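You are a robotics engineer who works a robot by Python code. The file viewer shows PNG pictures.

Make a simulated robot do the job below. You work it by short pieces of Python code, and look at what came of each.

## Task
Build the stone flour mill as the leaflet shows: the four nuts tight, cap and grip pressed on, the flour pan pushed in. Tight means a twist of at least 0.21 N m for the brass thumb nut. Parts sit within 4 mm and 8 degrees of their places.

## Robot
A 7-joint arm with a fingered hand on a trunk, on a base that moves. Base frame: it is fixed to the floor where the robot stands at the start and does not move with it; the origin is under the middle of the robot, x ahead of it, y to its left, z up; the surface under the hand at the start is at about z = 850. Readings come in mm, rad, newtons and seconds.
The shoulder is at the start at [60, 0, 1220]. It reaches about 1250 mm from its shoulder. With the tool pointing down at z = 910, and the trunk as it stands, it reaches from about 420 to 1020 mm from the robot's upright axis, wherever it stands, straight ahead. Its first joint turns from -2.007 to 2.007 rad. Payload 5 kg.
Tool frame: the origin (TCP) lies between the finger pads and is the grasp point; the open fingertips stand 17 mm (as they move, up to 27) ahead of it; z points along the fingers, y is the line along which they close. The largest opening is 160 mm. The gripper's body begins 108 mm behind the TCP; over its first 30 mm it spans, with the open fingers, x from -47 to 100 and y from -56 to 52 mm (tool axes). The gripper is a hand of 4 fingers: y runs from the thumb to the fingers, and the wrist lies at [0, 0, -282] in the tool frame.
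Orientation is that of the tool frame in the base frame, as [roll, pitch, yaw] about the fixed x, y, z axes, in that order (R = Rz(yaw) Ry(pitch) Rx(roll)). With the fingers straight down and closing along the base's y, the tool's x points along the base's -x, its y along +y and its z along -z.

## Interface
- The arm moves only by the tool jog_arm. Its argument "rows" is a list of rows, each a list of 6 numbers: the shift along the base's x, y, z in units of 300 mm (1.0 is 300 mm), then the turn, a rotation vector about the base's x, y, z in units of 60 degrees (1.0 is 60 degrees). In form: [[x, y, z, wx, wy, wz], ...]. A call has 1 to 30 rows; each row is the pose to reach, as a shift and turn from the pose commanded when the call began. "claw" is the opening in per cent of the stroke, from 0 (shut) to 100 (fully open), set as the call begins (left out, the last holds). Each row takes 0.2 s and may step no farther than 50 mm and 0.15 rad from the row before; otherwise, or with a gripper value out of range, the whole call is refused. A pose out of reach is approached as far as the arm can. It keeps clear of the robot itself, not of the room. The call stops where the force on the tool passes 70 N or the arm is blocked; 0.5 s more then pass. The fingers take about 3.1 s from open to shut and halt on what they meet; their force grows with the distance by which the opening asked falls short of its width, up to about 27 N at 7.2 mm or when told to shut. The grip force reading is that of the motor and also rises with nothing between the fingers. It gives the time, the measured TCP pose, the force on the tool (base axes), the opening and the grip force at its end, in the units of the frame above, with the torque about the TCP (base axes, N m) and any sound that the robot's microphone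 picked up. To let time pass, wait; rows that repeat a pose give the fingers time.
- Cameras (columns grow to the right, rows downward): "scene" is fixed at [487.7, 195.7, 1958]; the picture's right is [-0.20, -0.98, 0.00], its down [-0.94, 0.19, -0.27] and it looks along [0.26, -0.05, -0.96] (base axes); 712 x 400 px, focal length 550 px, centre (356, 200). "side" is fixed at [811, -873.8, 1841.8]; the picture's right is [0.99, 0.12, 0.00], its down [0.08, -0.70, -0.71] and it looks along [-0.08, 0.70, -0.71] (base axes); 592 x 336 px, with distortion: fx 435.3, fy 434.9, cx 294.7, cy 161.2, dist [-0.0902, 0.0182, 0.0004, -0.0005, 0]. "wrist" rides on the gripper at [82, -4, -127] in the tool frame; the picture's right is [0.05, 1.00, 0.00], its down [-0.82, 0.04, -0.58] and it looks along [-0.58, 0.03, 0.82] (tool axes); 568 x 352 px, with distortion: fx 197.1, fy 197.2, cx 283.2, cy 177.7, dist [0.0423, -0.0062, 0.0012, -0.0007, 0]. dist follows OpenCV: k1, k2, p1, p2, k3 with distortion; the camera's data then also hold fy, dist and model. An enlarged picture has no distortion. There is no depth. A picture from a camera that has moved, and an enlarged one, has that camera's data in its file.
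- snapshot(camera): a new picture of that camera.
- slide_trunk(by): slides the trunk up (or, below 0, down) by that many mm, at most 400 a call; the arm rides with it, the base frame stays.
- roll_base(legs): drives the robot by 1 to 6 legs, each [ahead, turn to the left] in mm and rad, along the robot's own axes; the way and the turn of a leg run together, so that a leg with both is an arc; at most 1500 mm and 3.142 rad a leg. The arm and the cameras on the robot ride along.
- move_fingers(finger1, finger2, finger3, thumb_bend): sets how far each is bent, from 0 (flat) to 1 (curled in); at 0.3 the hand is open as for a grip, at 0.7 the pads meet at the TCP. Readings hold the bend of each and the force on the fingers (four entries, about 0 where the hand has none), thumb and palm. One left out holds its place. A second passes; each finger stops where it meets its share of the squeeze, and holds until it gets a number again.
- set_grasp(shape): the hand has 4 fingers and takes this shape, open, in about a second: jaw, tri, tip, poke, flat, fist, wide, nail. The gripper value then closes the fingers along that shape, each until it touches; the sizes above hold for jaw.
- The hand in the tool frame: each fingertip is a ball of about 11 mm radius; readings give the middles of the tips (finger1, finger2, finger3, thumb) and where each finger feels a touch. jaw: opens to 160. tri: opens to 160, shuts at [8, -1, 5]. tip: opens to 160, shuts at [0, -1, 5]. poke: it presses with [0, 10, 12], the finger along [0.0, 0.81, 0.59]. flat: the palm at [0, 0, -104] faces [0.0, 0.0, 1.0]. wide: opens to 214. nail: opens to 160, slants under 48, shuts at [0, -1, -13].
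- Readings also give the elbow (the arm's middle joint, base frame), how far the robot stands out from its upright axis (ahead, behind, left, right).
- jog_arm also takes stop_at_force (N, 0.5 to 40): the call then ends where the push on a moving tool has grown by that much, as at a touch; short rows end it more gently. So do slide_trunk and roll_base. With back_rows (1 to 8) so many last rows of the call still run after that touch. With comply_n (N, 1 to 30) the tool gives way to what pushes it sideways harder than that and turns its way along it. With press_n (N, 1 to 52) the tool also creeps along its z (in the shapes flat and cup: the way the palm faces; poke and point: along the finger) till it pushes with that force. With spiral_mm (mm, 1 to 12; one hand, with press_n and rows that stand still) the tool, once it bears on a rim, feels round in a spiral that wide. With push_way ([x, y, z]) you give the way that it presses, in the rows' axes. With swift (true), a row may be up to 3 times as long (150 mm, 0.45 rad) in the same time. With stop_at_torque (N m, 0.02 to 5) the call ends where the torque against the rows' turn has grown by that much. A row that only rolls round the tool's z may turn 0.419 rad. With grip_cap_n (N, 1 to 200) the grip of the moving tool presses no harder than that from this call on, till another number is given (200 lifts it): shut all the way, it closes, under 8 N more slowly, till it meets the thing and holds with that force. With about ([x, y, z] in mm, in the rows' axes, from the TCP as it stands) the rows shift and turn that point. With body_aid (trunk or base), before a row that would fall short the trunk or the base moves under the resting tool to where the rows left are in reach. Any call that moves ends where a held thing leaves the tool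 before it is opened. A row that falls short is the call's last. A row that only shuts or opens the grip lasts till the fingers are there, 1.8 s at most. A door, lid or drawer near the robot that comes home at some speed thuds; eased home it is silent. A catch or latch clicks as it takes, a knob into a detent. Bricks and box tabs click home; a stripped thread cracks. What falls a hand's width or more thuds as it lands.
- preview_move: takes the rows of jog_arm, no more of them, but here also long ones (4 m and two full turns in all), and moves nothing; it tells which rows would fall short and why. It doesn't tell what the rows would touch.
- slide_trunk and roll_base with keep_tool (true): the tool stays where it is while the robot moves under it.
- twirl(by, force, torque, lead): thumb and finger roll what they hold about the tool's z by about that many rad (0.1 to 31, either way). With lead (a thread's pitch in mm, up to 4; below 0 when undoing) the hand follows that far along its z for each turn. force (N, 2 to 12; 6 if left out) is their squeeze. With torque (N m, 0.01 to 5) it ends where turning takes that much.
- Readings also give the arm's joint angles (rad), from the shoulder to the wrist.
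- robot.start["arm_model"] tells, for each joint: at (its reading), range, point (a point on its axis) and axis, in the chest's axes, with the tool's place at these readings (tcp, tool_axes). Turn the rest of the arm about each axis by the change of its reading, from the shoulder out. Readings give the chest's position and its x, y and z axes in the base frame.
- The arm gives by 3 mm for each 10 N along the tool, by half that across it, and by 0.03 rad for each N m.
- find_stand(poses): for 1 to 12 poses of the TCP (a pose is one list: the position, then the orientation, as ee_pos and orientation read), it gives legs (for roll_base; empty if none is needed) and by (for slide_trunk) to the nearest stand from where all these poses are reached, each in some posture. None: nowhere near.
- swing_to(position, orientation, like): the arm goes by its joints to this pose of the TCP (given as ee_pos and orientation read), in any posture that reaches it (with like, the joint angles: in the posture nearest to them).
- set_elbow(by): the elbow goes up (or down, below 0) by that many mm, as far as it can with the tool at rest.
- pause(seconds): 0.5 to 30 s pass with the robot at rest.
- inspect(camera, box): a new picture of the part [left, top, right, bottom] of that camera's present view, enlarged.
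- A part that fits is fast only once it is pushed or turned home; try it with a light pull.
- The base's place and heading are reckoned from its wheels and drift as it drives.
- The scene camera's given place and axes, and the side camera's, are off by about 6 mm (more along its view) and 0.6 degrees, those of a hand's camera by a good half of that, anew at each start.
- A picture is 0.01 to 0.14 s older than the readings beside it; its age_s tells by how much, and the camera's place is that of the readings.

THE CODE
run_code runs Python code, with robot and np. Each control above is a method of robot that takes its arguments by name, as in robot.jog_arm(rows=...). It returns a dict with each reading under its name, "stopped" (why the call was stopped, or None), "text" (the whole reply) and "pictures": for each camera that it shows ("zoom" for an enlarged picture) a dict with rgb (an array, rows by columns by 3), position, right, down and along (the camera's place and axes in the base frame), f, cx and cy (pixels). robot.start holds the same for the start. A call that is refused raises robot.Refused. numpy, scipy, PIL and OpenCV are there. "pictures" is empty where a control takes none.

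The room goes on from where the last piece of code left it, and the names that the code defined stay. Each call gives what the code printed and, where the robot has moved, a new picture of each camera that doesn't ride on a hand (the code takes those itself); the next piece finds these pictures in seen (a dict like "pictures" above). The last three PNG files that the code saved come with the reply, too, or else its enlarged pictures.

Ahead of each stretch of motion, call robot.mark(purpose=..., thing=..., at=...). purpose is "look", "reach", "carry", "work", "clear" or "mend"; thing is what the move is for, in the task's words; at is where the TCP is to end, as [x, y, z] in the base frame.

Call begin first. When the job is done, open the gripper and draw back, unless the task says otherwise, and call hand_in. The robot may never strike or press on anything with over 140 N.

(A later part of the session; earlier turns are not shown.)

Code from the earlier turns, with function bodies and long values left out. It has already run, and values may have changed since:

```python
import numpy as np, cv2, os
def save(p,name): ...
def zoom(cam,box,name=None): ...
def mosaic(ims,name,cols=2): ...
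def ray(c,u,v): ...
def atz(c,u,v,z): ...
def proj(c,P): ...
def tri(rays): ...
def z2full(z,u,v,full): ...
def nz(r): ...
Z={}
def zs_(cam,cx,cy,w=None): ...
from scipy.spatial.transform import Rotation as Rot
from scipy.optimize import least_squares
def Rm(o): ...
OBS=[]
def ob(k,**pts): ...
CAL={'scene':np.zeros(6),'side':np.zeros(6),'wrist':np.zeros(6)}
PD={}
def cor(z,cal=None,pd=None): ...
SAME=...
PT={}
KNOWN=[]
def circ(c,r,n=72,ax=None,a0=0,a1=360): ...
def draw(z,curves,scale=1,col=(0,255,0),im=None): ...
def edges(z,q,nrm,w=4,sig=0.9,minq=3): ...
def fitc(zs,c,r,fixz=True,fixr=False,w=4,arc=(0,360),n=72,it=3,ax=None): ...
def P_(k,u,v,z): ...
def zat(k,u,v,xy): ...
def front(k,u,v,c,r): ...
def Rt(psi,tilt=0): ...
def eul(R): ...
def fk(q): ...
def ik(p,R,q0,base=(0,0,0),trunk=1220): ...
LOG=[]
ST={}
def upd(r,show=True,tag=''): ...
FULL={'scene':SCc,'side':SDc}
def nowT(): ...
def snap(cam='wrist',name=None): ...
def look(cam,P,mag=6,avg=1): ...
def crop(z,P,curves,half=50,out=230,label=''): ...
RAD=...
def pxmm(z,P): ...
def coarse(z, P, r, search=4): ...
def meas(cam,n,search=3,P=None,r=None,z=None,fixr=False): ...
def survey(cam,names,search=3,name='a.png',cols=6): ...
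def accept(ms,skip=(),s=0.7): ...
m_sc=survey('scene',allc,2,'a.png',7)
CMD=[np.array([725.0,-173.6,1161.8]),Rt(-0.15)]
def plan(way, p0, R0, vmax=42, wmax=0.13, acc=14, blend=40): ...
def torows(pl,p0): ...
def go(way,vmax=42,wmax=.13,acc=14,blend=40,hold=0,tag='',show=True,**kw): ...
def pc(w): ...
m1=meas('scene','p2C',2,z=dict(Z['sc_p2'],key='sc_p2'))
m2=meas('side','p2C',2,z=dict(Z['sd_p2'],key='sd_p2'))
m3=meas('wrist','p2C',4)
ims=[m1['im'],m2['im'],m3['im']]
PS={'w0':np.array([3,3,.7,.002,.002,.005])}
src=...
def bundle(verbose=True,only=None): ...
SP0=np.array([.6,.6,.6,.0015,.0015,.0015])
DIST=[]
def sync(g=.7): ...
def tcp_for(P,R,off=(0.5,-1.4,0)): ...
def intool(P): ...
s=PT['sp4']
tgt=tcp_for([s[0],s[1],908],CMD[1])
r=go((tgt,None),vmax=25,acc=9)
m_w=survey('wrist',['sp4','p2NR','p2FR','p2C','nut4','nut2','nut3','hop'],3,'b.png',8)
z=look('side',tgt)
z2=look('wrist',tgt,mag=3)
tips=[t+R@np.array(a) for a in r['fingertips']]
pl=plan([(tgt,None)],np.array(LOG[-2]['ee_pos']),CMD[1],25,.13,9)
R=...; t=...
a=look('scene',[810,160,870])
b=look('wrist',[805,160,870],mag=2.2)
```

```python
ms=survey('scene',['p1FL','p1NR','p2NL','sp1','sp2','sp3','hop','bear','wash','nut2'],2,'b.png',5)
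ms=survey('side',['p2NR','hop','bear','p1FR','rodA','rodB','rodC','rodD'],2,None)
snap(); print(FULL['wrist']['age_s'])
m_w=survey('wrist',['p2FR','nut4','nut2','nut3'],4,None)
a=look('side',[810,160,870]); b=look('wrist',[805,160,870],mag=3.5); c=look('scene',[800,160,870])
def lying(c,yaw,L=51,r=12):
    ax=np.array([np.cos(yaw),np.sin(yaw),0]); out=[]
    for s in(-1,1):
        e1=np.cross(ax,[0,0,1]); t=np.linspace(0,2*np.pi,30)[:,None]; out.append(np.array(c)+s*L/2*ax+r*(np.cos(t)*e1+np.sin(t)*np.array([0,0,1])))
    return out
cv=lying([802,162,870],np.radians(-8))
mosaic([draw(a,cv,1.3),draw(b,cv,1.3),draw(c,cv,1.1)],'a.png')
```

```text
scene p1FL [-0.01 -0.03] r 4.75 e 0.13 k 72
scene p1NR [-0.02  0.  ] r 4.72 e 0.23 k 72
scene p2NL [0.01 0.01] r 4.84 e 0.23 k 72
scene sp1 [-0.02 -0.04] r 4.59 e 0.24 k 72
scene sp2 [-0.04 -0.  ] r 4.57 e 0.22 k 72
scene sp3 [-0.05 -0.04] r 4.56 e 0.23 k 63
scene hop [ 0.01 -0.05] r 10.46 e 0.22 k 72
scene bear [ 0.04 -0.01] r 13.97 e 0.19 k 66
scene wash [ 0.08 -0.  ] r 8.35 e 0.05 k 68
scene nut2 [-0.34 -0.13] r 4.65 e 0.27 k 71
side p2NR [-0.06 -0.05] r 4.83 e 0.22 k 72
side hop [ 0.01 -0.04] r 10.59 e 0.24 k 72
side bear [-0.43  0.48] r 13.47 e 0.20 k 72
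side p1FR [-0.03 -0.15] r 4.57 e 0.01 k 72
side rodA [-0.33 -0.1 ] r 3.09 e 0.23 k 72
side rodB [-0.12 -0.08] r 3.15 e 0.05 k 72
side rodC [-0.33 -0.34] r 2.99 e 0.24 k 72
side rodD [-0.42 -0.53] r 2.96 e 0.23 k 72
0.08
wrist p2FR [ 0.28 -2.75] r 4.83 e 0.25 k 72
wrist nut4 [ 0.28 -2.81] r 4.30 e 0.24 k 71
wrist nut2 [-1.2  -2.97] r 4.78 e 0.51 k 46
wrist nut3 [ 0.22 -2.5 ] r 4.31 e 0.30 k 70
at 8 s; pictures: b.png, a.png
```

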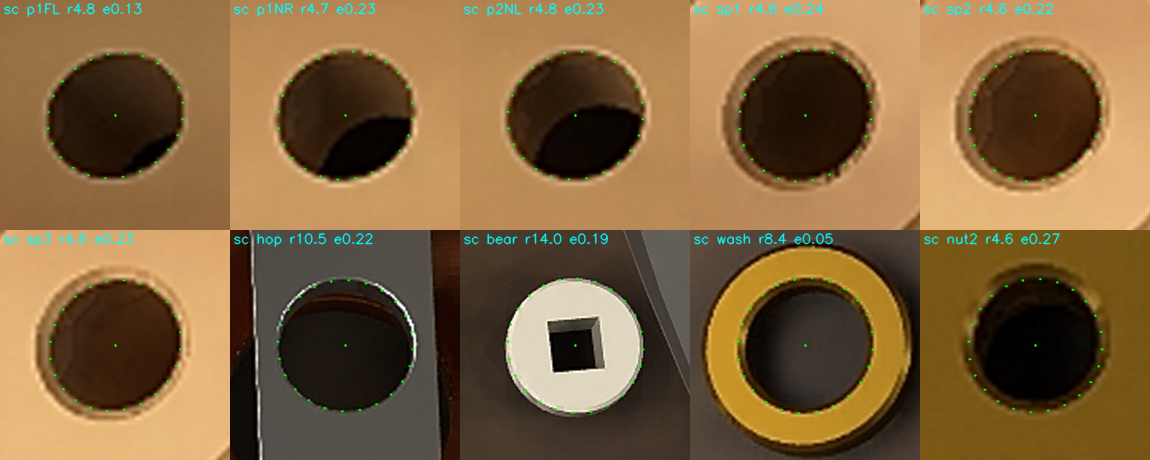

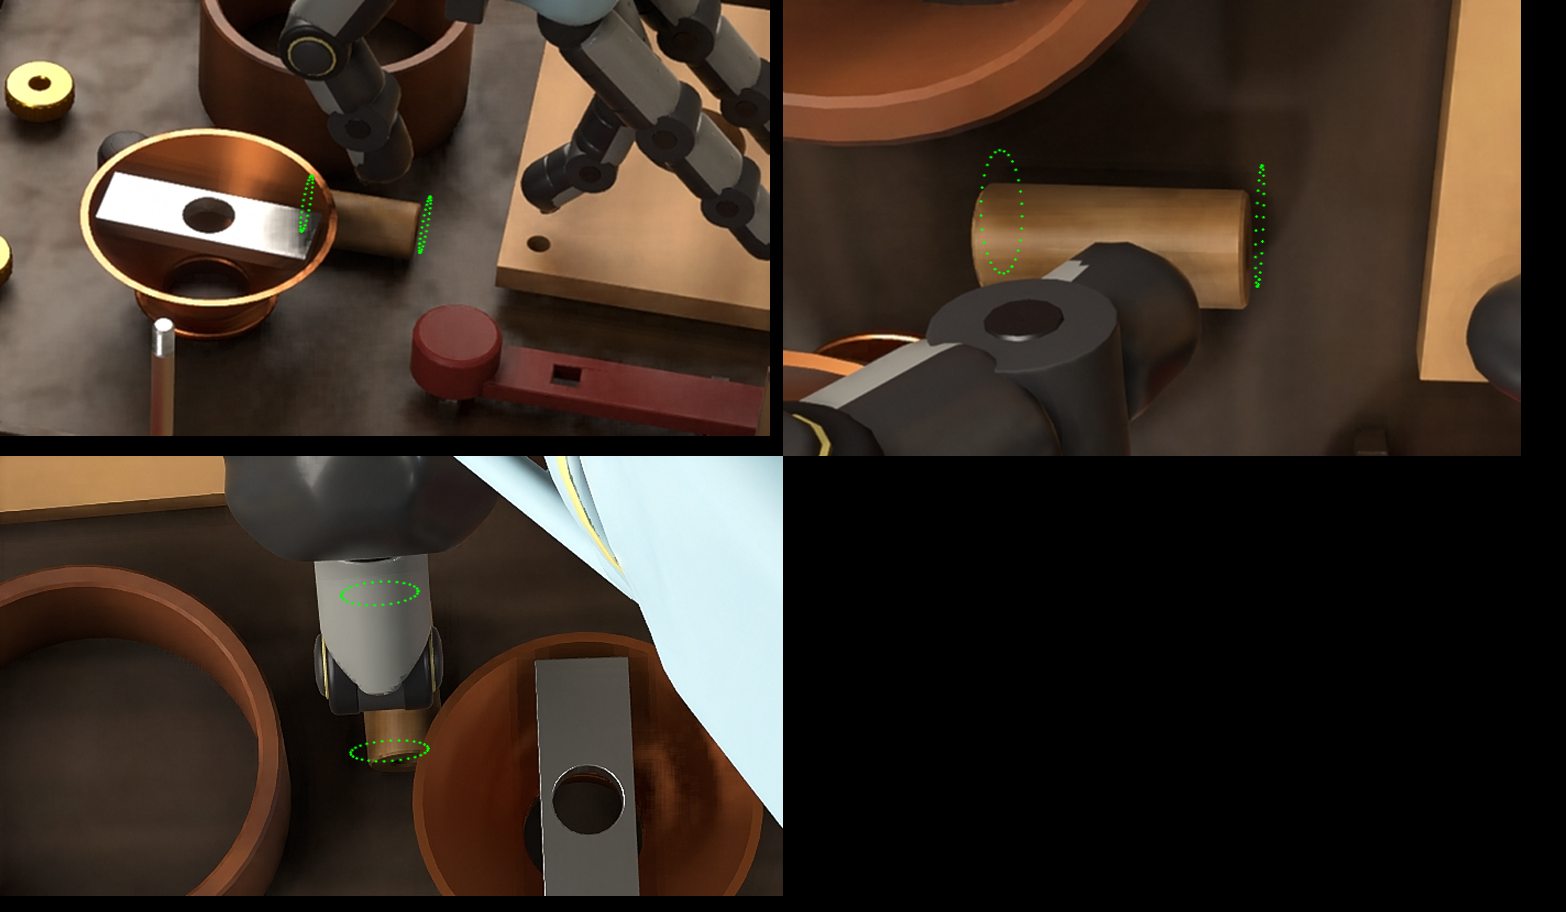

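```python
zside=[v for k,v in Z.items() if k.startswith('side')]
def in_plane_tool(z,u,v,xt):
    t,R=nowT(); o,d=ray(cor(z),u,v); o=R.T@(o-t); d=R.T@d; return o+d*(xt-o[0])/d[0]
for nm,uv,xt in [('thumb mid',(252,117),-15),('thumb dist',(295,197),-13),('f2 dip',(551,245),-13),('f3 pip',(630,208),-43),('f3 dip',(698,283),-43),('f3 base',(525,90),-43)]:
    print(nm,in_plane_tool(z,uv[0]/1.4,uv[1]/1.4,xt))
fw=FULL['wrist']
for nm,uv,xt in [('thumb mid',(143,195),15),('thumb dist',(210,161),13),('f2 dip',(358,167),13),('f2 pip',(404,205),13)]:
    print('w',nm,in_plane_tool(fw,*uv,xt))
# add this wrist view, with the hover view trusted less (taken right after a quick move)
accept({k:m_w[k] for k in ['p2FR']},s=.7); accept({k:m_w[k] for k in ['nut4','nut3']},s=1.5); accept({'p2C':meas('wrist','p2C',4)},s=1.5)
PS['t6.4']=np.array([2,2,2,.002,.002,.002])
bundle(only=['sp4','p2NR','rodC','hop'])
# lying spacer from hand-picked outline points
a=look('side',[800,160,870]); b=look('wrist',[800,160,870],mag=3.5)
cv=lying([798.5,159,870],np.radians(-7.5),L=52)
mosaic([draw(a,cv,1.5),draw(b,cv,1.5)],'a.png')
```

```text
thumb mid [-15.   -63.22 -54.87]
thumb dist [-13.   -45.33 -17.24]
f2 dip [-13.    52.62 -14.85]
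f3 pip [-43.    80.39 -65.76]
f3 dip [-43.   108.66 -35.57]
f3 base [ -43.     38.02 -111.9 ]
w thumb mid [ 15.   -62.62 -56.95]
w thumb dist [ 13.   -43.87 -21.58]
w f2 dip [ 13.    48.79 -20.09]
w f2 pip [ 13.    60.96 -53.98]
scene [-1.7  3.9  8.4] [-0.2   0.02  0.2 ] sd [2.2 2.1 3.9]
side [-1.1  0.1 -3.2] [-0.24  0.12 -0.02] sd [2.5 2.3 3.9]
wrist [0.5 1.3 0.2] [-0.2  -0.01 -0.2 ] sd [1.  1.7 2.3]
t2.1 [0.04 0.02 0.45] [ 0.04  0.01 -0.04]
t6.4 [ 0.26 -2.53 -0.14] [-0.01  0.05  0.07]
t7.8 [ 0.01  0.16 -0.02] [0.01 0.02 0.01]
w0 [ 0.21 -0.44 -0.49] [-0.02 -0.05  0.01]
hop [738.8 110.8 910. ] sd [0.9 0.9 2.8] moved [-0.6 -1.5  0.8]
p2NR [873.8 141.1 880.1] sd [0.8 0.9 2.8] moved [-0.8 -1.6  0.7]
rodC [ 715.2 -206.6 1010.5] sd [0.9 0.9 2.7] moved [-0.7 -1.1  0.7]
sp4 [838.3 155.1 909.6] sd [0.9 0.9 2.8] moved [-0.7 -1.6  0.8]
cost 25.8 118
at 8 s; pictures: a.png
```

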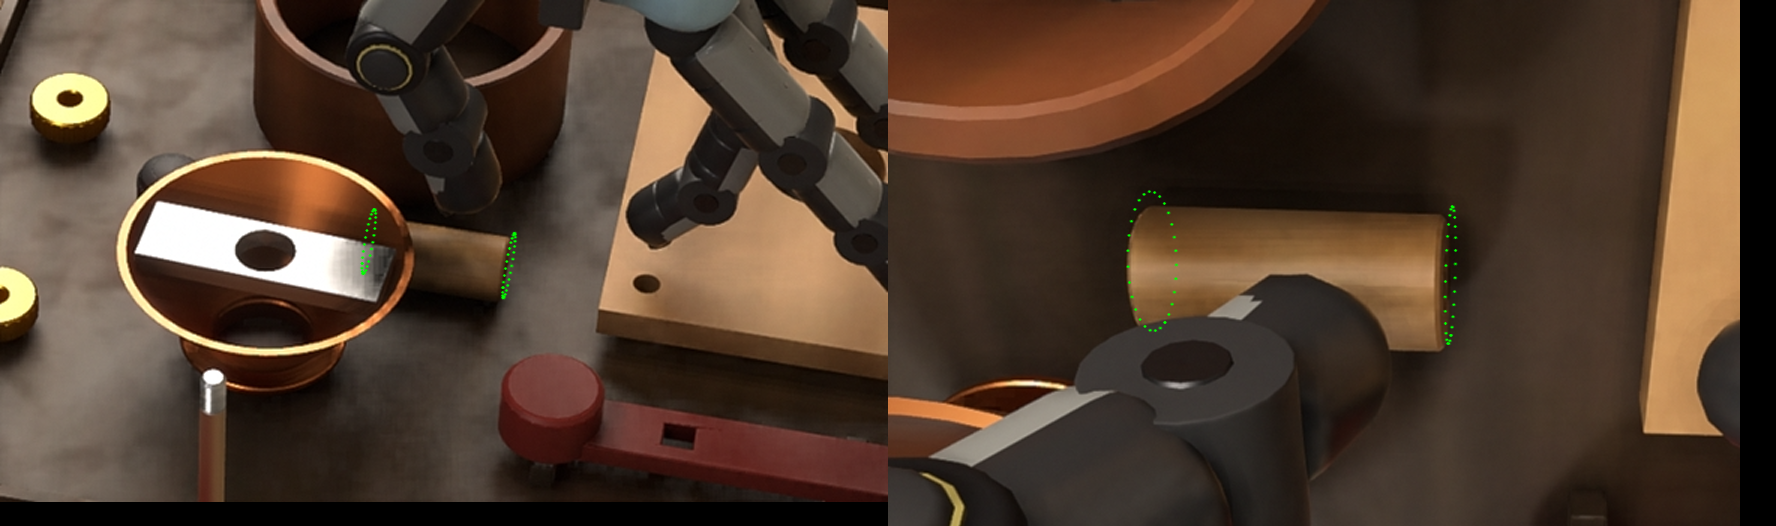

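```python
sync(.7)
SPc=np.array([797.9,157.2,870.5]); SPy=-6.3
axs=np.array([np.cos(np.radians(SPy)),np.sin(np.radians(SPy)),0])
G=SPc+axs*16+np.array([0,0,1.0])
Rp=Rt(SPy-180,-40)
pre=G-Rp@np.array([.5,-1.0,5.5])-Rp[:,2]*40+np.array([0,0,55])
print(pre)
robot.mark(purpose='mend',thing='fallen spacer',at=[float(a) for a in G])
way=[(CMD[0]+[0,0,75],None),(np.array([845,154,1000.]),Rt(-165,-12)),(pre,Rp)]
pl=plan(way,CMD[0],CMD[1],35,.13,12,30); rows=torows(pl,CMD[0]); print(len(rows),robot.preview_move(rows=[[float(a) for a in x] for x in rows])['text'])
def handpts(w,t,R,idle=None):
    d=(w-46)/2
    ch=[([(0,-36,-108),(0,-63-d*.45,-56),(0,-45-d*.8,-19),(0,-36-d,4.6)],13.),([(0,38,-110),(0,62+d*.4,-54),(0,50+d*.8,-17),(0,32.6+d,6.3)],12.)]
    for x in(-30,30): ch.append(([(x,)+a for a in (idle or [(38,-110),(80,-66),(108,-36),(124,-15)])],12.))
    out=[]
    for k,(c,r_) in enumerate(ch):
        c=np.array(c,float)
        for a,b in zip(c[:-1],c[1:]):
            for u in np.linspace(0,1,8): out.append([*(t+R@(a+u*(b-a))),r_,k])
    for x in(-35,0,35):
        for y in(-40,0,40):
            for zz in(-122,-150): out.append([*(t+R@np.array([x,y,zz])),18,4])
    out.append([*(t+R@np.array([86,-4,-132])),22,5])
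    return np.array(out)
def dcyl(P,c,r,z0,z1):
    a=np.hypot(P[:,0]-c[0],P[:,1]-c[1])-r; b=np.maximum(P[:,2]-z1,z0-P[:,2]); return np.where((a>0)|(b>0),np.hypot(np.maximum(a,0),np.maximum(b,0)),np.maximum(a,b))
def dbox(P,c,yaw,h,z0,z1):
    Q=Rot.from_euler('z',yaw,degrees=True).as_matrix(); q=(P[:,:3]-np.array([c[0],c[1],(z0+z1)/2]))@Q; d=abs(q)-np.array([h[0],h[1],(z1-z0)/2]); return np.linalg.norm(np.maximum(d,0),axis=1)+np.minimum(d.max(1),0)
OB={'floor':lambda P:P[:,2]-858.5,'ring':lambda P:dcyl(P,(780.3,255.8),59.5,858,919),'hopper':lambda P:np.minimum(dcyl(P,PT['hop'],49,903,911),np.minimum(dcyl(P,PT['hop'],40,888,903),dcyl(P,PT['hop'],28,858,888))),
    'p2':lambda P:dbox(P,PT['p2C'],-6.7,(70,95),868,880),'knob':lambda P:dcyl(P,(845,76),18,865,893),'crank':lambda P:dbox(P,(915,68),-6.7,(70,12),865,877),'nut4':lambda P:dcyl(P,PT['nut4'],15,858,873),
    'shaft':lambda P:dcyl(P,PT['shaft'],8,858,998),'cpin':lambda P:dcyl(P,PT['cpin'],5,858,909)}
def clear(w,t,R,idle=None,obs=None):
    H=handpts(w,t,R,idle); o={}
    for k,f in OB.items():
        if obs is None or k in obs:
            d=f(H)-H[:,3]; o[k]=(round(float(d.min()),1),int(H[d.argmin(),4]))
    return o
print(min((min(v[0] for v in clear(46,p,Rot.from_rotvec(v_).as_matrix()@CMD[1]).values()),i) for i,(p,v_) in enumerate(pl)))
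for tl in(-25,-30,-35,-40,-45):
    R_=Rt(SPy-180,tl); print(tl,clear(38,G-R_@np.array([.5,-1.0,5.5]),R_)); print('  curled',clear(38,G-R_@np.array([.5,-1.0,5.5]),R_,[(38,-110),(38,-55),(3,-35),(-20,-45)]))
```

```text
[842.38 151.28 961.68]
19 every row is in reach
fingertips at the last pose, as now bent (base frame): [[861.0, 24.0, 955.0], [834.0, 119.0, 958.0], [815.0, 29.0, 993.0], [843.0, 187.0, 959.0]]
(19.4, 0)
-25 {'floor': (0.5, 1), 'ring': (4.4, 0), 'hopper': (19.8, 1), 'p2': (26.1, 0), 'knob': (2.3, 3), 'crank': (17.2, 3), 'nut4': (12.3, 3), 'shaft': (72.8, 4), 'cpin': (73.8, 5)}
  curled {'floor': (0.5, 1), 'ring': (4.4, 0), 'hopper': (16.2, 2), 'p2': (3.9, 3), 'knob': (7.5, 1), 'crank': (25.7, 1), 'nut4': (72.0, 1), 'shaft': (72.8, 4), 'cpin': (73.8, 5)}
-30 {'floor': (0.6, 1), 'ring': (5.9, 0), 'hopper': (21.6, 1), 'p2': (23.5, 0), 'knob': (0.0, 3), 'crank': (14.2, 3), 'nut4': (10.2, 3), 'shaft': (66.1, 4), 'cpin': (65.8, 5)}
  curled {'floor': (0.6, 1), 'ring': (5.9, 0), 'hopper': (20.0, 2), 'p2': (-0.2, 3), 'knob': (5.2, 1), 'crank': (23.5, 1), 'nut4': (68.9, 1), 'shaft': (66.1, 4), 'cpin': (65.8, 5)}
-35 {'floor': (0.6, 1), 'ring': (6.3, 0), 'hopper': (23.1, 1), 'p2': (20.7, 0), 'knob': (-1.5, 3), 'crank': (11.0, 3), 'nut4': (8.1, 3), 'shaft': (60.6, 4), 'cpin': (59.5, 5)}
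  curled {'floor': (0.6, 1), 'ring': (6.3, 0), 'hopper': (23.1, 1), 'p2': (-4.2, 3), 'knob': (2.6, 1), 'crank': (20.9, 1), 'nut4': (65.4, 1), 'shaft': (60.6, 4), 'cpin': (59.5, 5)}
-40 {'floor': (-2.3, 3), 'ring': (6.3, 0), 'hopper': (24.5, 1), 'p2': (17.7, 0), 'knob': (-2.0, 3), 'crank': (7.4, 3), 'nut4': (6.0, 3), 'shaft': (56.4, 4), 'cpin': (55.4, 5)}
  curled {'floor': (0.7, 1), 'ring': (6.3, 0), 'hopper': (24.5, 1), 'p2': (-8.4, 3), 'knob': (0.0, 1), 'crank': (18.3, 1), 'nut4': (61.8, 1), 'shaft': (56.4, 4), 'cpin': (55.4, 5)}
-45 {'floor': (-5.4, 3), 'ring': (6.4, 0), 'hopper': (24.6, 1), 'p2': (6.3, 5), 'knob': (-2.4, 1), 'crank': (3.4, 3), 'nut4': (4.0, 3), 'shaft': (53.3, 4), 'cpin': (47.0, 4)}
  curled {'floor': (0.8, 1), 'ring': (6.4, 0), 'hopper': (24.6, 1), 'p2': (-12.7, 3), 'knob': (-2.4, 1), 'crank': (15.6, 1), 'nut4': (58.3, 1), 'shaft': (53.3, 4), 'cpin': (47.0, 4)}
at 8 s; pictures: scene, side
```

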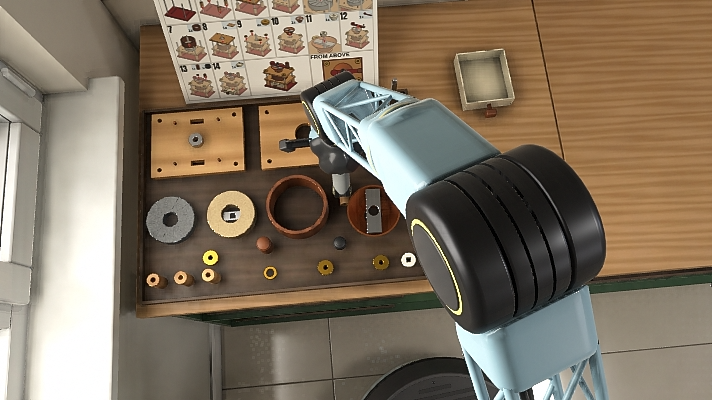

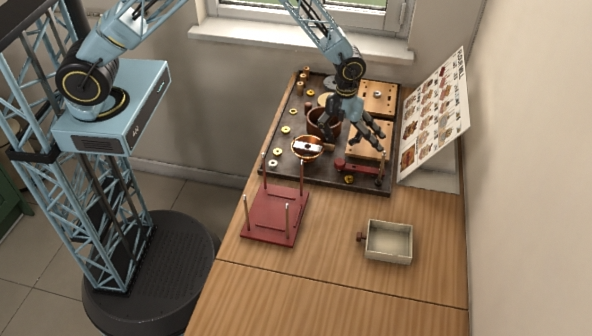

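```python
kn,e=tri([ray(cor(Z['sc_crank2']),383,207),ray(cor(Z['sd_crank']),174,130)]); print('knob',kn,e)
x,e,k=fitc([Z['sc_ring'],Z['sd_ring']],[780.3,255.8,917.5],59,fixz=False,w=4); print('ring',x,e)
x,e,k=fitc([Z['sc_ring'],Z['sd_ring']],[780.3,255.8,917.5],52,fixz=False,w=4); print('ring in',x,e)
OB['knob']=lambda P:dcyl(P,kn,17.5,865,kn[2])
Rp=Rt(SPy-180,-24); Gt=G-Rp@np.array([.5,-1.4,5.5])
for h in (0,10,20,30,45,60):
    print(h,{k:v for k,v in clear(38,Gt+[0,0,h],Rp).items() if v[0]<15},{k:v for k,v in clear(38,Gt-Rp[:,2]*h,Rp).items() if v[0]<15})
pre=Gt-Rp[:,2]*48
way=[(CMD[0]+[0,0,70],None),(np.array([842,153,985.]),Rt(-170,-15)),(pre+[4,0,20],Rp),(pre,Rp)]
pl=plan(way,CMD[0],CMD[1],32,.13,9,25)
print(len(pl),min((min(v[0] for v in clear(46,p,Rot.from_rotvec(v_).as_matrix()@CMD[1]).values()),i) for i,(p,v_) in enumerate(pl)))
r=go(way,vmax=32,acc=9,blend=25,claw=pc(38))
snap(name='c.png')
m_w=survey('wrist',['hop','nut2','nut3','bear','wash','p2NL','p2NR','run','nut1','rodA','rodB'],4,'b.png',8)
b=look('wrist',SPc,mag=3); a=look('side',SPc+[20,0,30])
cv=lying(SPc,np.radians(SPy)); t,R=nowT(); tips=[t+R@np.array(a_) for a_ in r['fingertips']]
mosaic([draw(a,cv+[tips],1.4),draw(b,cv+[tips],1.4)],'a.png')
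```

```text
knob [842.39  75.1  889.08] [np.float64(0.19007840773518805), np.float64(0.1900784077351781)]
ring [779.93 255.45 918.42  58.97] 0.5086559088529528
ring in [781.44 255.86 913.68  53.5 ] 0.5460471846659556
0 {'floor': (0.5, 1), 'ring': (4.2, 0), 'knob': (5.4, 3), 'nut4': (12.6, 3)} {'floor': (0.5, 1), 'ring': (4.2, 0), 'knob': (5.4, 3), 'nut4': (12.6, 3)}
10 {'floor': (10.5, 1), 'ring': (4.2, 0), 'knob': (11.7, 3)} {'floor': (9.6, 1), 'ring': (7.4, 0), 'knob': (11.6, 1), 'nut4': (12.9, 3)}
20 {'ring': (4.5, 0), 'hopper': (13.4, 1)} {'ring': (10.6, 0)}
30 {'ring': (5.1, 0), 'hopper': (11.6, 1)} {'ring': (13.6, 0)}
45 {'ring': (6.2, 0), 'hopper': (12.0, 1)} {}
60 {'ring': (10.7, 0)} {}
18 (16.1, 17)
 t 11.8 p [834.7, 153.3, 920.9] psi 173.73 zax [-0.4046, 0.0431, -0.9135] F [0.7, -0.3, -0.8] T [-0.06, -0.02, 0.03] w 37.5 0.0 stop None
    joints allow a turn about the tool's z of: [1.745, -5.585]
    meas-cmd [-0.12  1.59  0.32] [-0.08  0.02  0.03]
wrist hop [-0.24  1.39] r 10.34 e 0.25 k 67
wrist nut2 [-1.39  1.29] r 5.15 e 0.18 k 56
wrist nut3 [0.4  0.51] r 4.55 e 0.44 k 28
wrist bear [-5.86  2.58] r 13.76 e 0.35 k 20
wrist wash [ 0.88 -4.53] r 16.13 e 0.48 k 9
wrist p2NL [-0.36  0.88] r 4.92 e 0.28 k 71
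wrist p2NR [-0.39  1.36] r 4.90 e 0.34 k 72
wrist run [ 0.67 -0.45] r 18.73 e 0.22 k 51
wrist nut1 [-0.3   0.61] r 5.12 e 0.21 k 62
wrist rodA [-72.97 -39.02] r 3.00 e nan k 0
wrist rodB [26.82 13.58] r -2.16 e 0.35 k 18
at 12 s; pictures: scene, side, c.png, b.png, a.png
```

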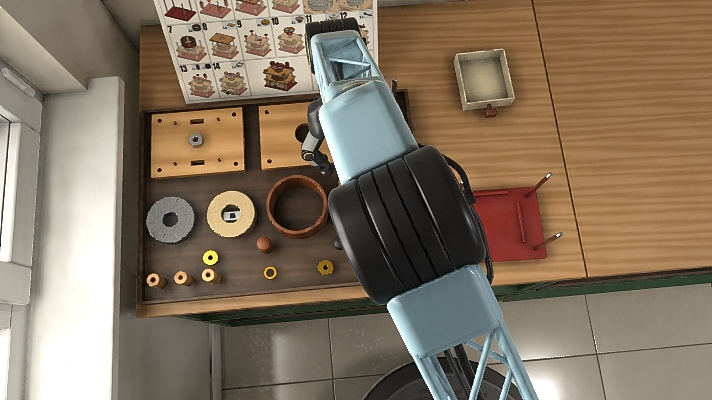

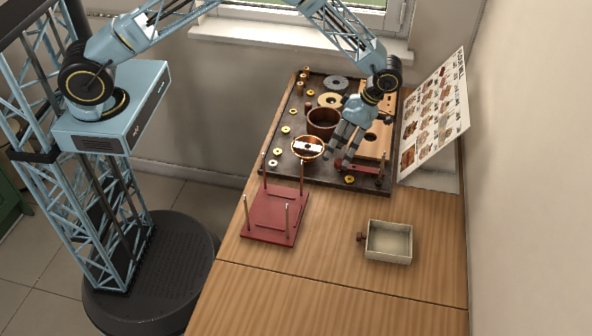

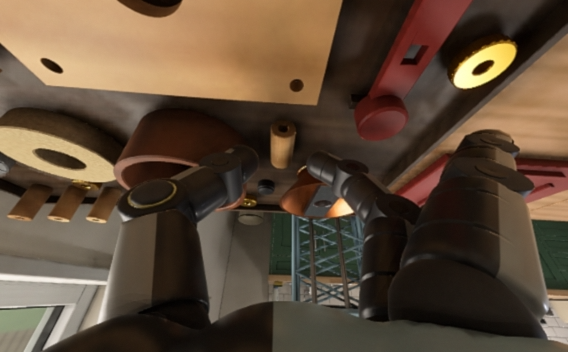

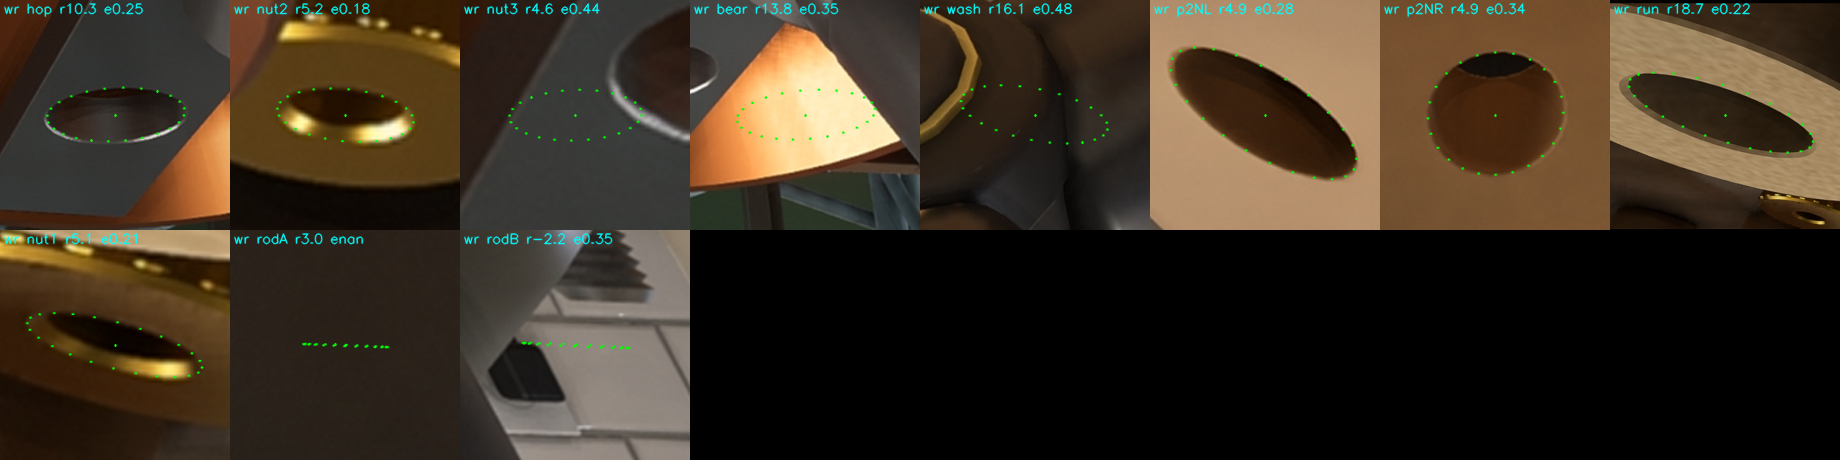

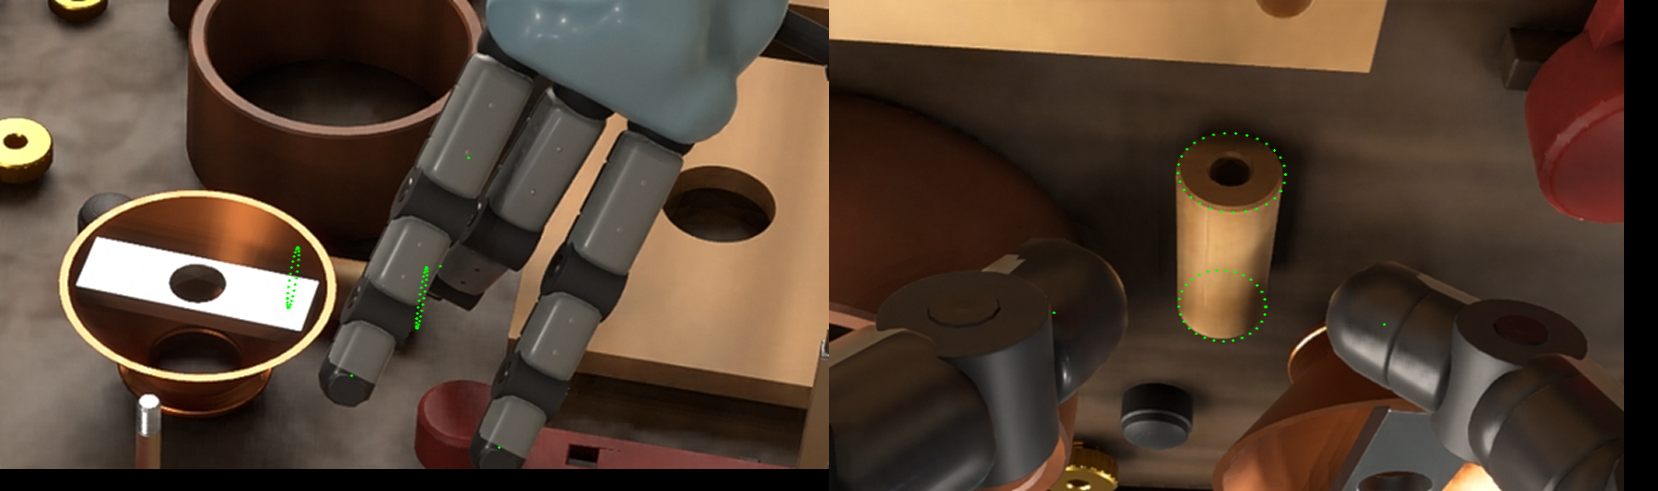

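```python
accept({k:m_w[k] for k in ['p2NL','p2NR','hop']},s=1.0); accept({k:m_w[k] for k in ['run']},s=1.5)
SP0=np.array([1,1,1,.0015,.0015,.0015])
sync(1.)
r=go((Gt+[0,0.3,0.5],None),vmax=10,acc=5,stop_at_force=6)
print(r['finger forces'],r['fingertips'])
b=look('wrist',SPc,mag=3); 
cv=lying(SPc,np.radians(SPy)); t,R=nowT(); tips=[t+R@np.array(a_) for a_ in r['fingertips']]
m_w=survey('wrist',['p2NL','p2NR'],4,None)
save(draw(b,cv+[tips],1.6),'a.png')
```

```text
t 14.3 p [814.3, 153.7, 878.3] psi 173.68 zax [-0.4043, 0.0453, -0.9135] F [-0.3, -0.4, -0.1] T [0.01, -0.02, -0.02] w 37.5 0.1 stop None
    joints allow a turn about the tool's z of: [1.745, -5.585]
    meas-cmd [-1.12 -0.46  1.07] [ 0.03  0.   -0.02]
[0.0, 0.0, 0.0, 0.0, 0.0, 0.1] [[30.1, 122.8, -12.7], [-0.5, 29.3, 5.8], [-29.4, 123.2, -12.7], [-0.1, -31.8, 3.6]]
wrist p2NR [0.06 1.09] r 4.92 e 0.37 k 72
at 14 s; pictures: scene, side, a.png
```

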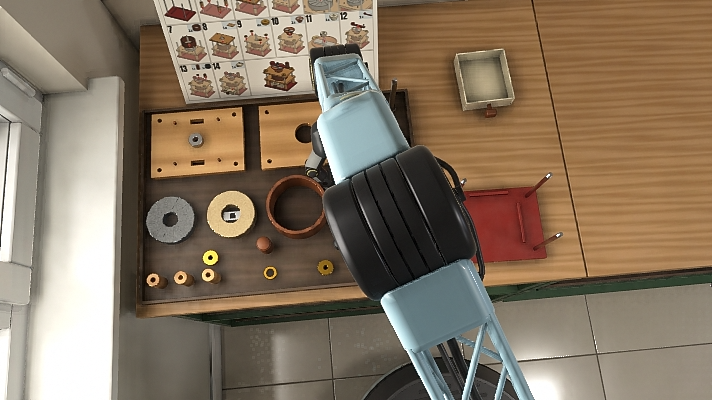

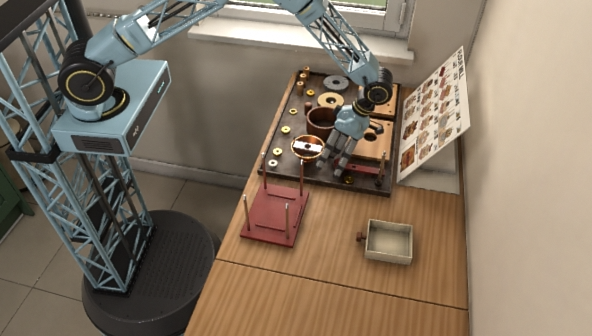

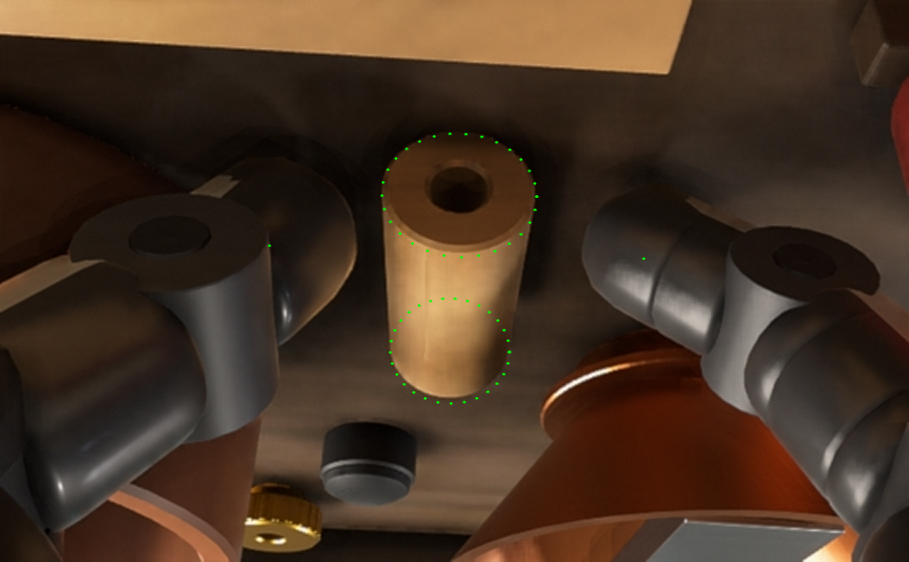

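```python
r=go((CMD[0]+[0,0.8,-1.5],None),hold=3,claw=0,grip_cap_n=14)
print(r['text'])
b=look('wrist',SPc,mag=3); t,R=nowT(); tips=[t+R@np.array(a_) for a_ in r['fingertips']]
save(draw(b,cv+[tips],1.6),'a.png')
```

```text
t 15.5 p [815.9, 156.5, 878.2] psi 173.72 zax [-0.402, 0.0498, -0.9143] F [-0.5, 0.4, 5.2] T [0.16, 0.0, -0.01] w 17.3 7.7 stop None
    mean force: [0.16, 1.25, 3.85] | touch: [-, [0.5, 10.5, 9.4], -, [6.2, -24.8, 16.2]] | joints allow a turn about the tool's z of: [1.745, -5.585]
    meas-cmd [0.48 1.54 2.47] [ 0.33 -0.14  0.02]
clock: 15.5
ee_pos: [815.9, 156.5, 878.2]
orientation: [-3.135, 0.417, -0.107]
wrist_force: [-0.5, 0.4, 5.2]
mean force: [0.16, 1.25, 3.85]
ft_torque: [0.16, 0.0, -0.01]
grip_width: 17.3
grip_force: 7.7
shape: tip
bend: [0.03, 0.66, 0.03, 0.64]
finger forces: [0.0, 2.0, 0.1, 0.1, 6.3, 0.0]
fingertips: [[30.1, 122.1, -11.6], [-0.3, 18.5, 6.3], [-29.6, 122.1, -12.1], [-0.3, -24.7, 3.7]]
touch: [-, [0.5, 10.5, 9.4], -, [6.2, -24.8, 16.2]]
joint angles: [-0.339, 1.004, -0.241, 1.447, 0.351, 1.143, 1.627]
elbow: [591.7, 135.4, 1452.5]
joints allow a turn about the tool's z of: [1.745, -5.585]
trunk travel left (down, up): [-575.0, 415.0]
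robot x, y, heading: [108.4, -0.8, -0.007]
stands out: [876.0, 310.0, 350.0, 350.0]
chest position: [109.1, 0.3, 1220.5]
chest axes: [[1.0, -0.0011, 0.0001], [0.0011, 1.0, -0.0002], [-0.0001, 0.0002, 1.0]]
at 15 s; pictures: scene, side, a.png
```

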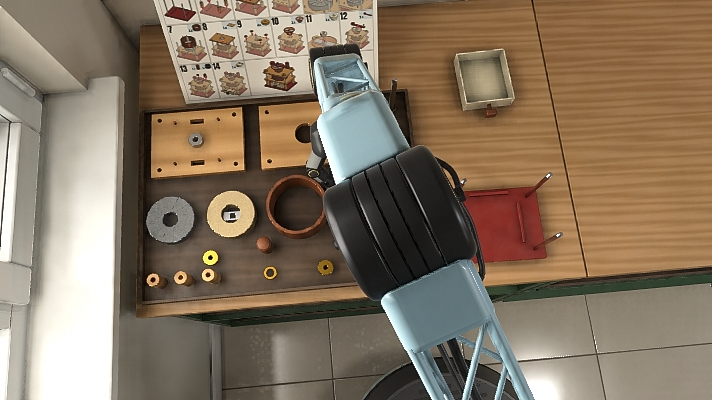

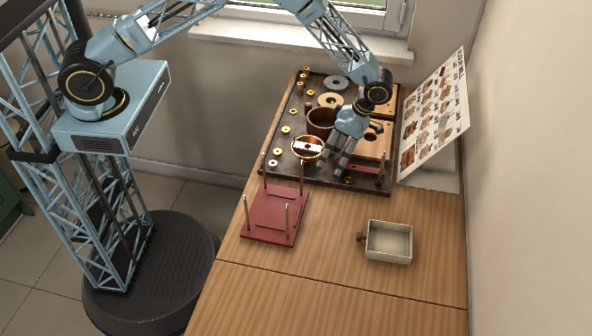

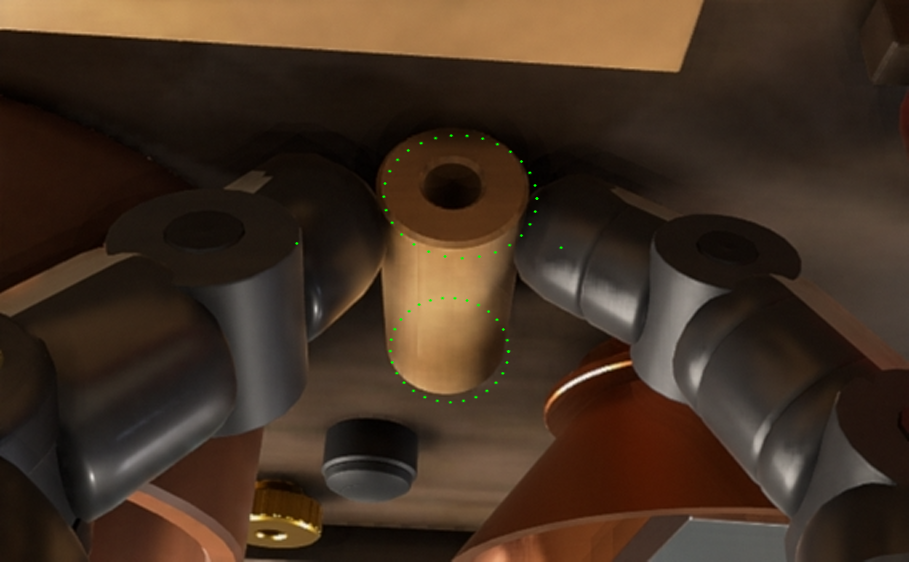

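```python
r=go([(CMD[0]+[0,0,3],None)],vmax=2,acc=2,hold=2)
print(r['finger forces'],r['fingertips'],r.get('touch'))
r=go([(CMD[0]-Rp[:,2]*55+[0,0,15],None)],vmax=16,acc=6)
print(r['finger forces'],r['fingertips'],r.get('touch'))
t,R=nowT(); b=look('wrist',t+R@[0,0,12],mag=3); a=look('side',t)
mosaic([b,a],'a.png')
```

```text
t 17.0 p [814.7, 154.4, 880.6] psi 173.61 zax [-0.4028, 0.0421, -0.9143] F [-0.5, 0.0, 0.2] T [-0.1, 0.0, -0.04] w 18.3 14.2 stop None
    mean force: [-0.25, -0.87, 1.06] | touch: [[34.0, 104.9, 8.0], [-0.3, 7.5, 5.8], -, [-0.1, -13.5, 4.7]] | joints allow a turn about the tool's z of: [1.745, -5.585]
    meas-cmd [-0.72 -0.56  1.87] [-0.2  -0.09 -0.09]
[1.0, 10.9, 0.0, 0.0, 11.0, 0.0] [[31.1, 105.5, -0.8], [-0.1, 16.1, 6.3], [-29.6, 99.9, 1.4], [-0.2, -24.5, 3.4]] [[34.0, 104.9, 8.0], [-0.3, 7.5, 5.8], None, [-0.1, -13.5, 4.7]]
 t 18.9 p [837.3, 151.2, 944.7] psi 173.77 zax [-0.4045, 0.0437, -0.9135] F [0.4, -0.4, -0.1] T [0.01, 0.0, 0.0] w 18.0 6.5 stop None
    touch: [-, [-0.4, 9.4, 7.0], -, [-0.1, -13.7, 4.9]] | joints allow a turn about the tool's z of: [1.745, -5.585]
    meas-cmd [-0.35 -1.3   0.73] [-0.03  0.01  0.07]
[0.0, 5.5, 0.0, 0.0, 5.6, 0.1] [[30.2, 95.5, 5.5], [0.7, 16.7, 6.1], [-30.4, 93.9, 4.8], [-0.2, -24.5, 3.4]] [None, [-0.4, 9.4, 7.0], None, [-0.1, -13.7, 4.9]]
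at 19 s; pictures: scene, side, a.png
```

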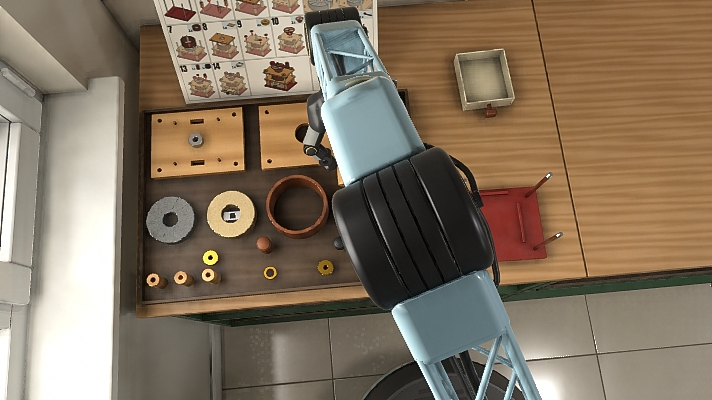

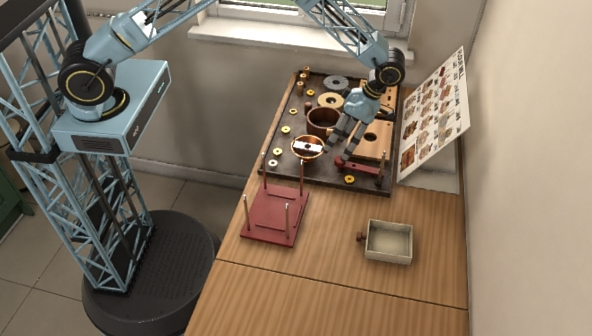

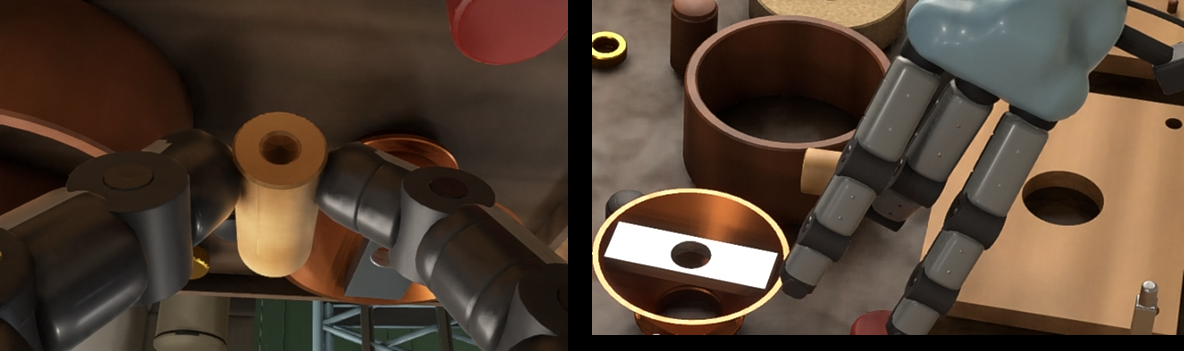

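```python
def cylcurves(c,top,ax,r,L,ch=.8,hole=None,parts=('hole','top','side','bot'),side=(.35,.95),n=40):
    # c: corrected camera; top: centre of the face that is seen; ax: from that face into the body
    ax=ax/np.linalg.norm(ax); v=c['position']-top; e1=v-ax*(v@ax); d=np.linalg.norm(e1); e1/=d; e2=np.cross(ax,e1)
    def arc(s,rr,a0,a1,m): t=np.radians(np.linspace(a0,a1,m))[:,None]; return top+ax*s+rr*(np.cos(t)*e1+np.sin(t)*e2)
    out=[]; a=np.degrees(np.arccos(min(1,r/d)))
    if 'hole' in parts and hole: out.append(arc(hole[1],hole[0],0,351,n))
    if 'top' in parts: out.append(arc(0,r-ch,125,235,n//2) if abs(v@ax)<d else arc(ch,r,115,245,n//2))
    if 'side' in parts:
        for sg in(-1,1): out.append(top+ax*np.linspace(side[0]*L,side[1]*L,n//2)[:,None]+r*(np.cos(np.radians(a))*e1+sg*np.sin(np.radians(a))*e2))
    if 'bot' in parts: out.append(arc(L-ch,r,-a+10,a-10,n//2))
    return out
def modelfit(views,x0,prior=None,ws=(6,3,2),minq=2):
    # views: list of (picture, f(x,cam)->list of curves)
    x=np.array(x0,float); cs=[cor(z) for z,f in views]
    for w in ws:
        data=[]
        for (z,f),c in zip(views,cs):
            Q=[];N=[]
            for C in f(x,c):
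                q=proj(c,C); t=np.gradient(q,axis=0); nr=np.stack([t[:,1],-t[:,0]],1); Q.append(q); N.append(nr/np.linalg.norm(nr,axis=1)[:,None])
            Q=np.vstack(Q);N=np.vstack(N); e,ok=edges(z,Q,N,w,minq=minq); data.append((e,N,ok))
        def res(y):
            r=[((proj(c,np.vstack(f(y,c)))-e)*N).sum(1)[ok] for (z,f),c,(e,N,ok) in zip(views,cs,data)]
            if prior: r.append(prior(y))
            return np.concatenate(r)
        s=least_squares(res,x,loss='cauchy',f_scale=.8); x=s.x
    return x,float(np.median(abs(s.fun))),len(s.fun)
def show(views,x,scale=1.4,name='a.png',cols=2):
    mosaic([draw(z,f(x,cor(z)),scale) for z,f in views],name,cols)
t,R=nowT()
ax_t=R.T@(-axs); top_t=np.array([-.2,-2.1,6])-ax_t*10
def mk(t,R,L=51,**kw):
    return lambda x,c: cylcurves(c,t+R@x[:3],R@Rot.from_rotvec([x[3],x[4],x[5]]).apply(ax_t),12,L,hole=(4.6,.8),**kw)
b=look('wrist',t+R@[0,0,12],mag=4,avg=3)
def pri(x):
    a_=Rot.from_rotvec(x[3:6]).apply(ax_t); d=np.array([-.2,-2.1,6])-x[:3]; d=d-a_*(d@a_)
    return np.concatenate([d/1.5,[x[3:6]@ax_t*100],x[3:6]/.1])
views=[(b,mk(t,R))]
x,e,k=modelfit(views,[*top_t,0,0,0],pri,ws=(12,8,4,2)); print(top_t,ax_t,x,e,k,Rot.from_rotvec(x[3:6]).apply(ax_t))
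show(views+[(a,mk(t,R,parts=('side','bot')))],x,1.5)
```

```text
[ 8.93 -2.09  1.93] [-0.91 -0.    0.41] [ 3.51 -0.85 12.55  0.01 -0.1   0.02] 0.46805263788792195 58 [-0.95 -0.02  0.31]
at 19 s; pictures: a.png
```

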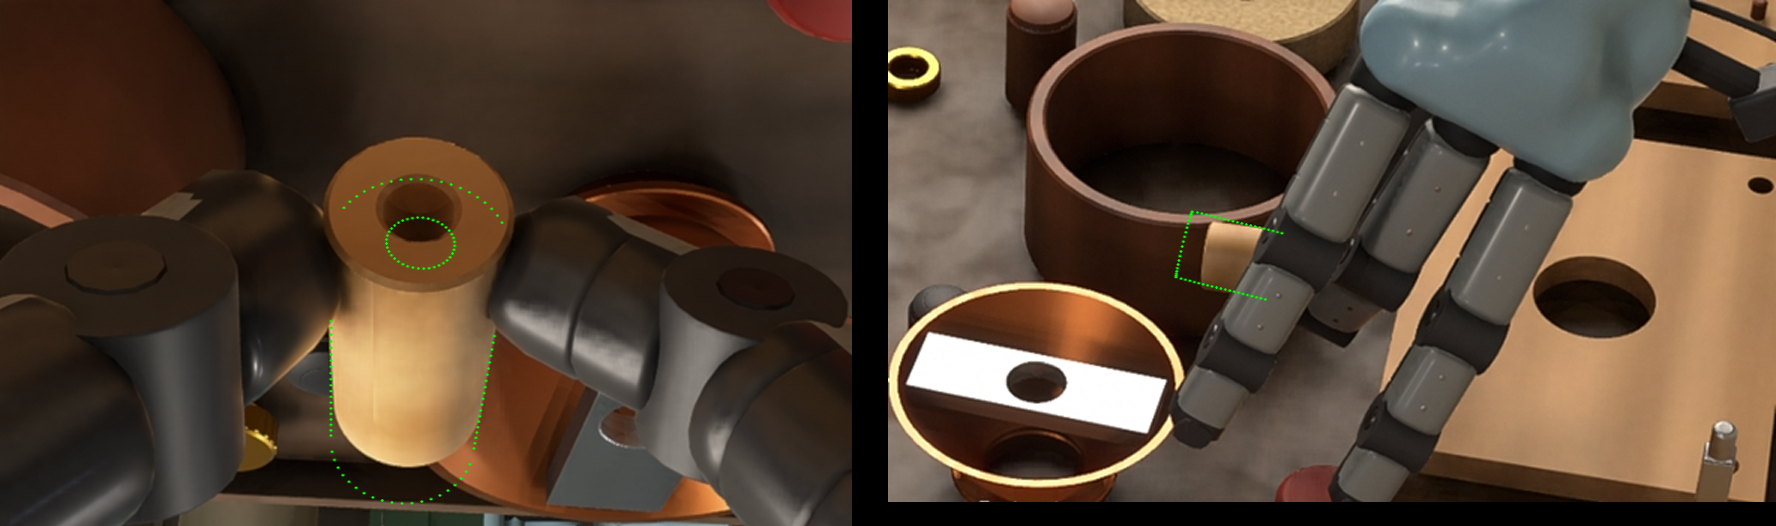

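```python
cb=cor(b); o,d=ray(cb,419/1.5,209/1.5); dep=cb['f']*12/(95.5/1.5); P=o+d*dep/(d@cb['along']); top_t=R.T@(P-t); print(top_t)
views=[(b,mk(t,R))]
x,e,k=modelfit(views,[*top_t,0,0,0],pri,ws=(8,5,3,2)); print(x,e,k,Rot.from_rotvec(x[3:6]).apply(ax_t))
show(views+[(a,mk(t,R,parts=('side','bot')))],x,1.5)
```

```text
[11.28 -1.27  6.03]
[11.96 -1.44  5.09 -0.    0.01 -0.  ] 0.2340183749626069 118 [-0.91 -0.    0.42]
at 19 s; pictures: a.png
```

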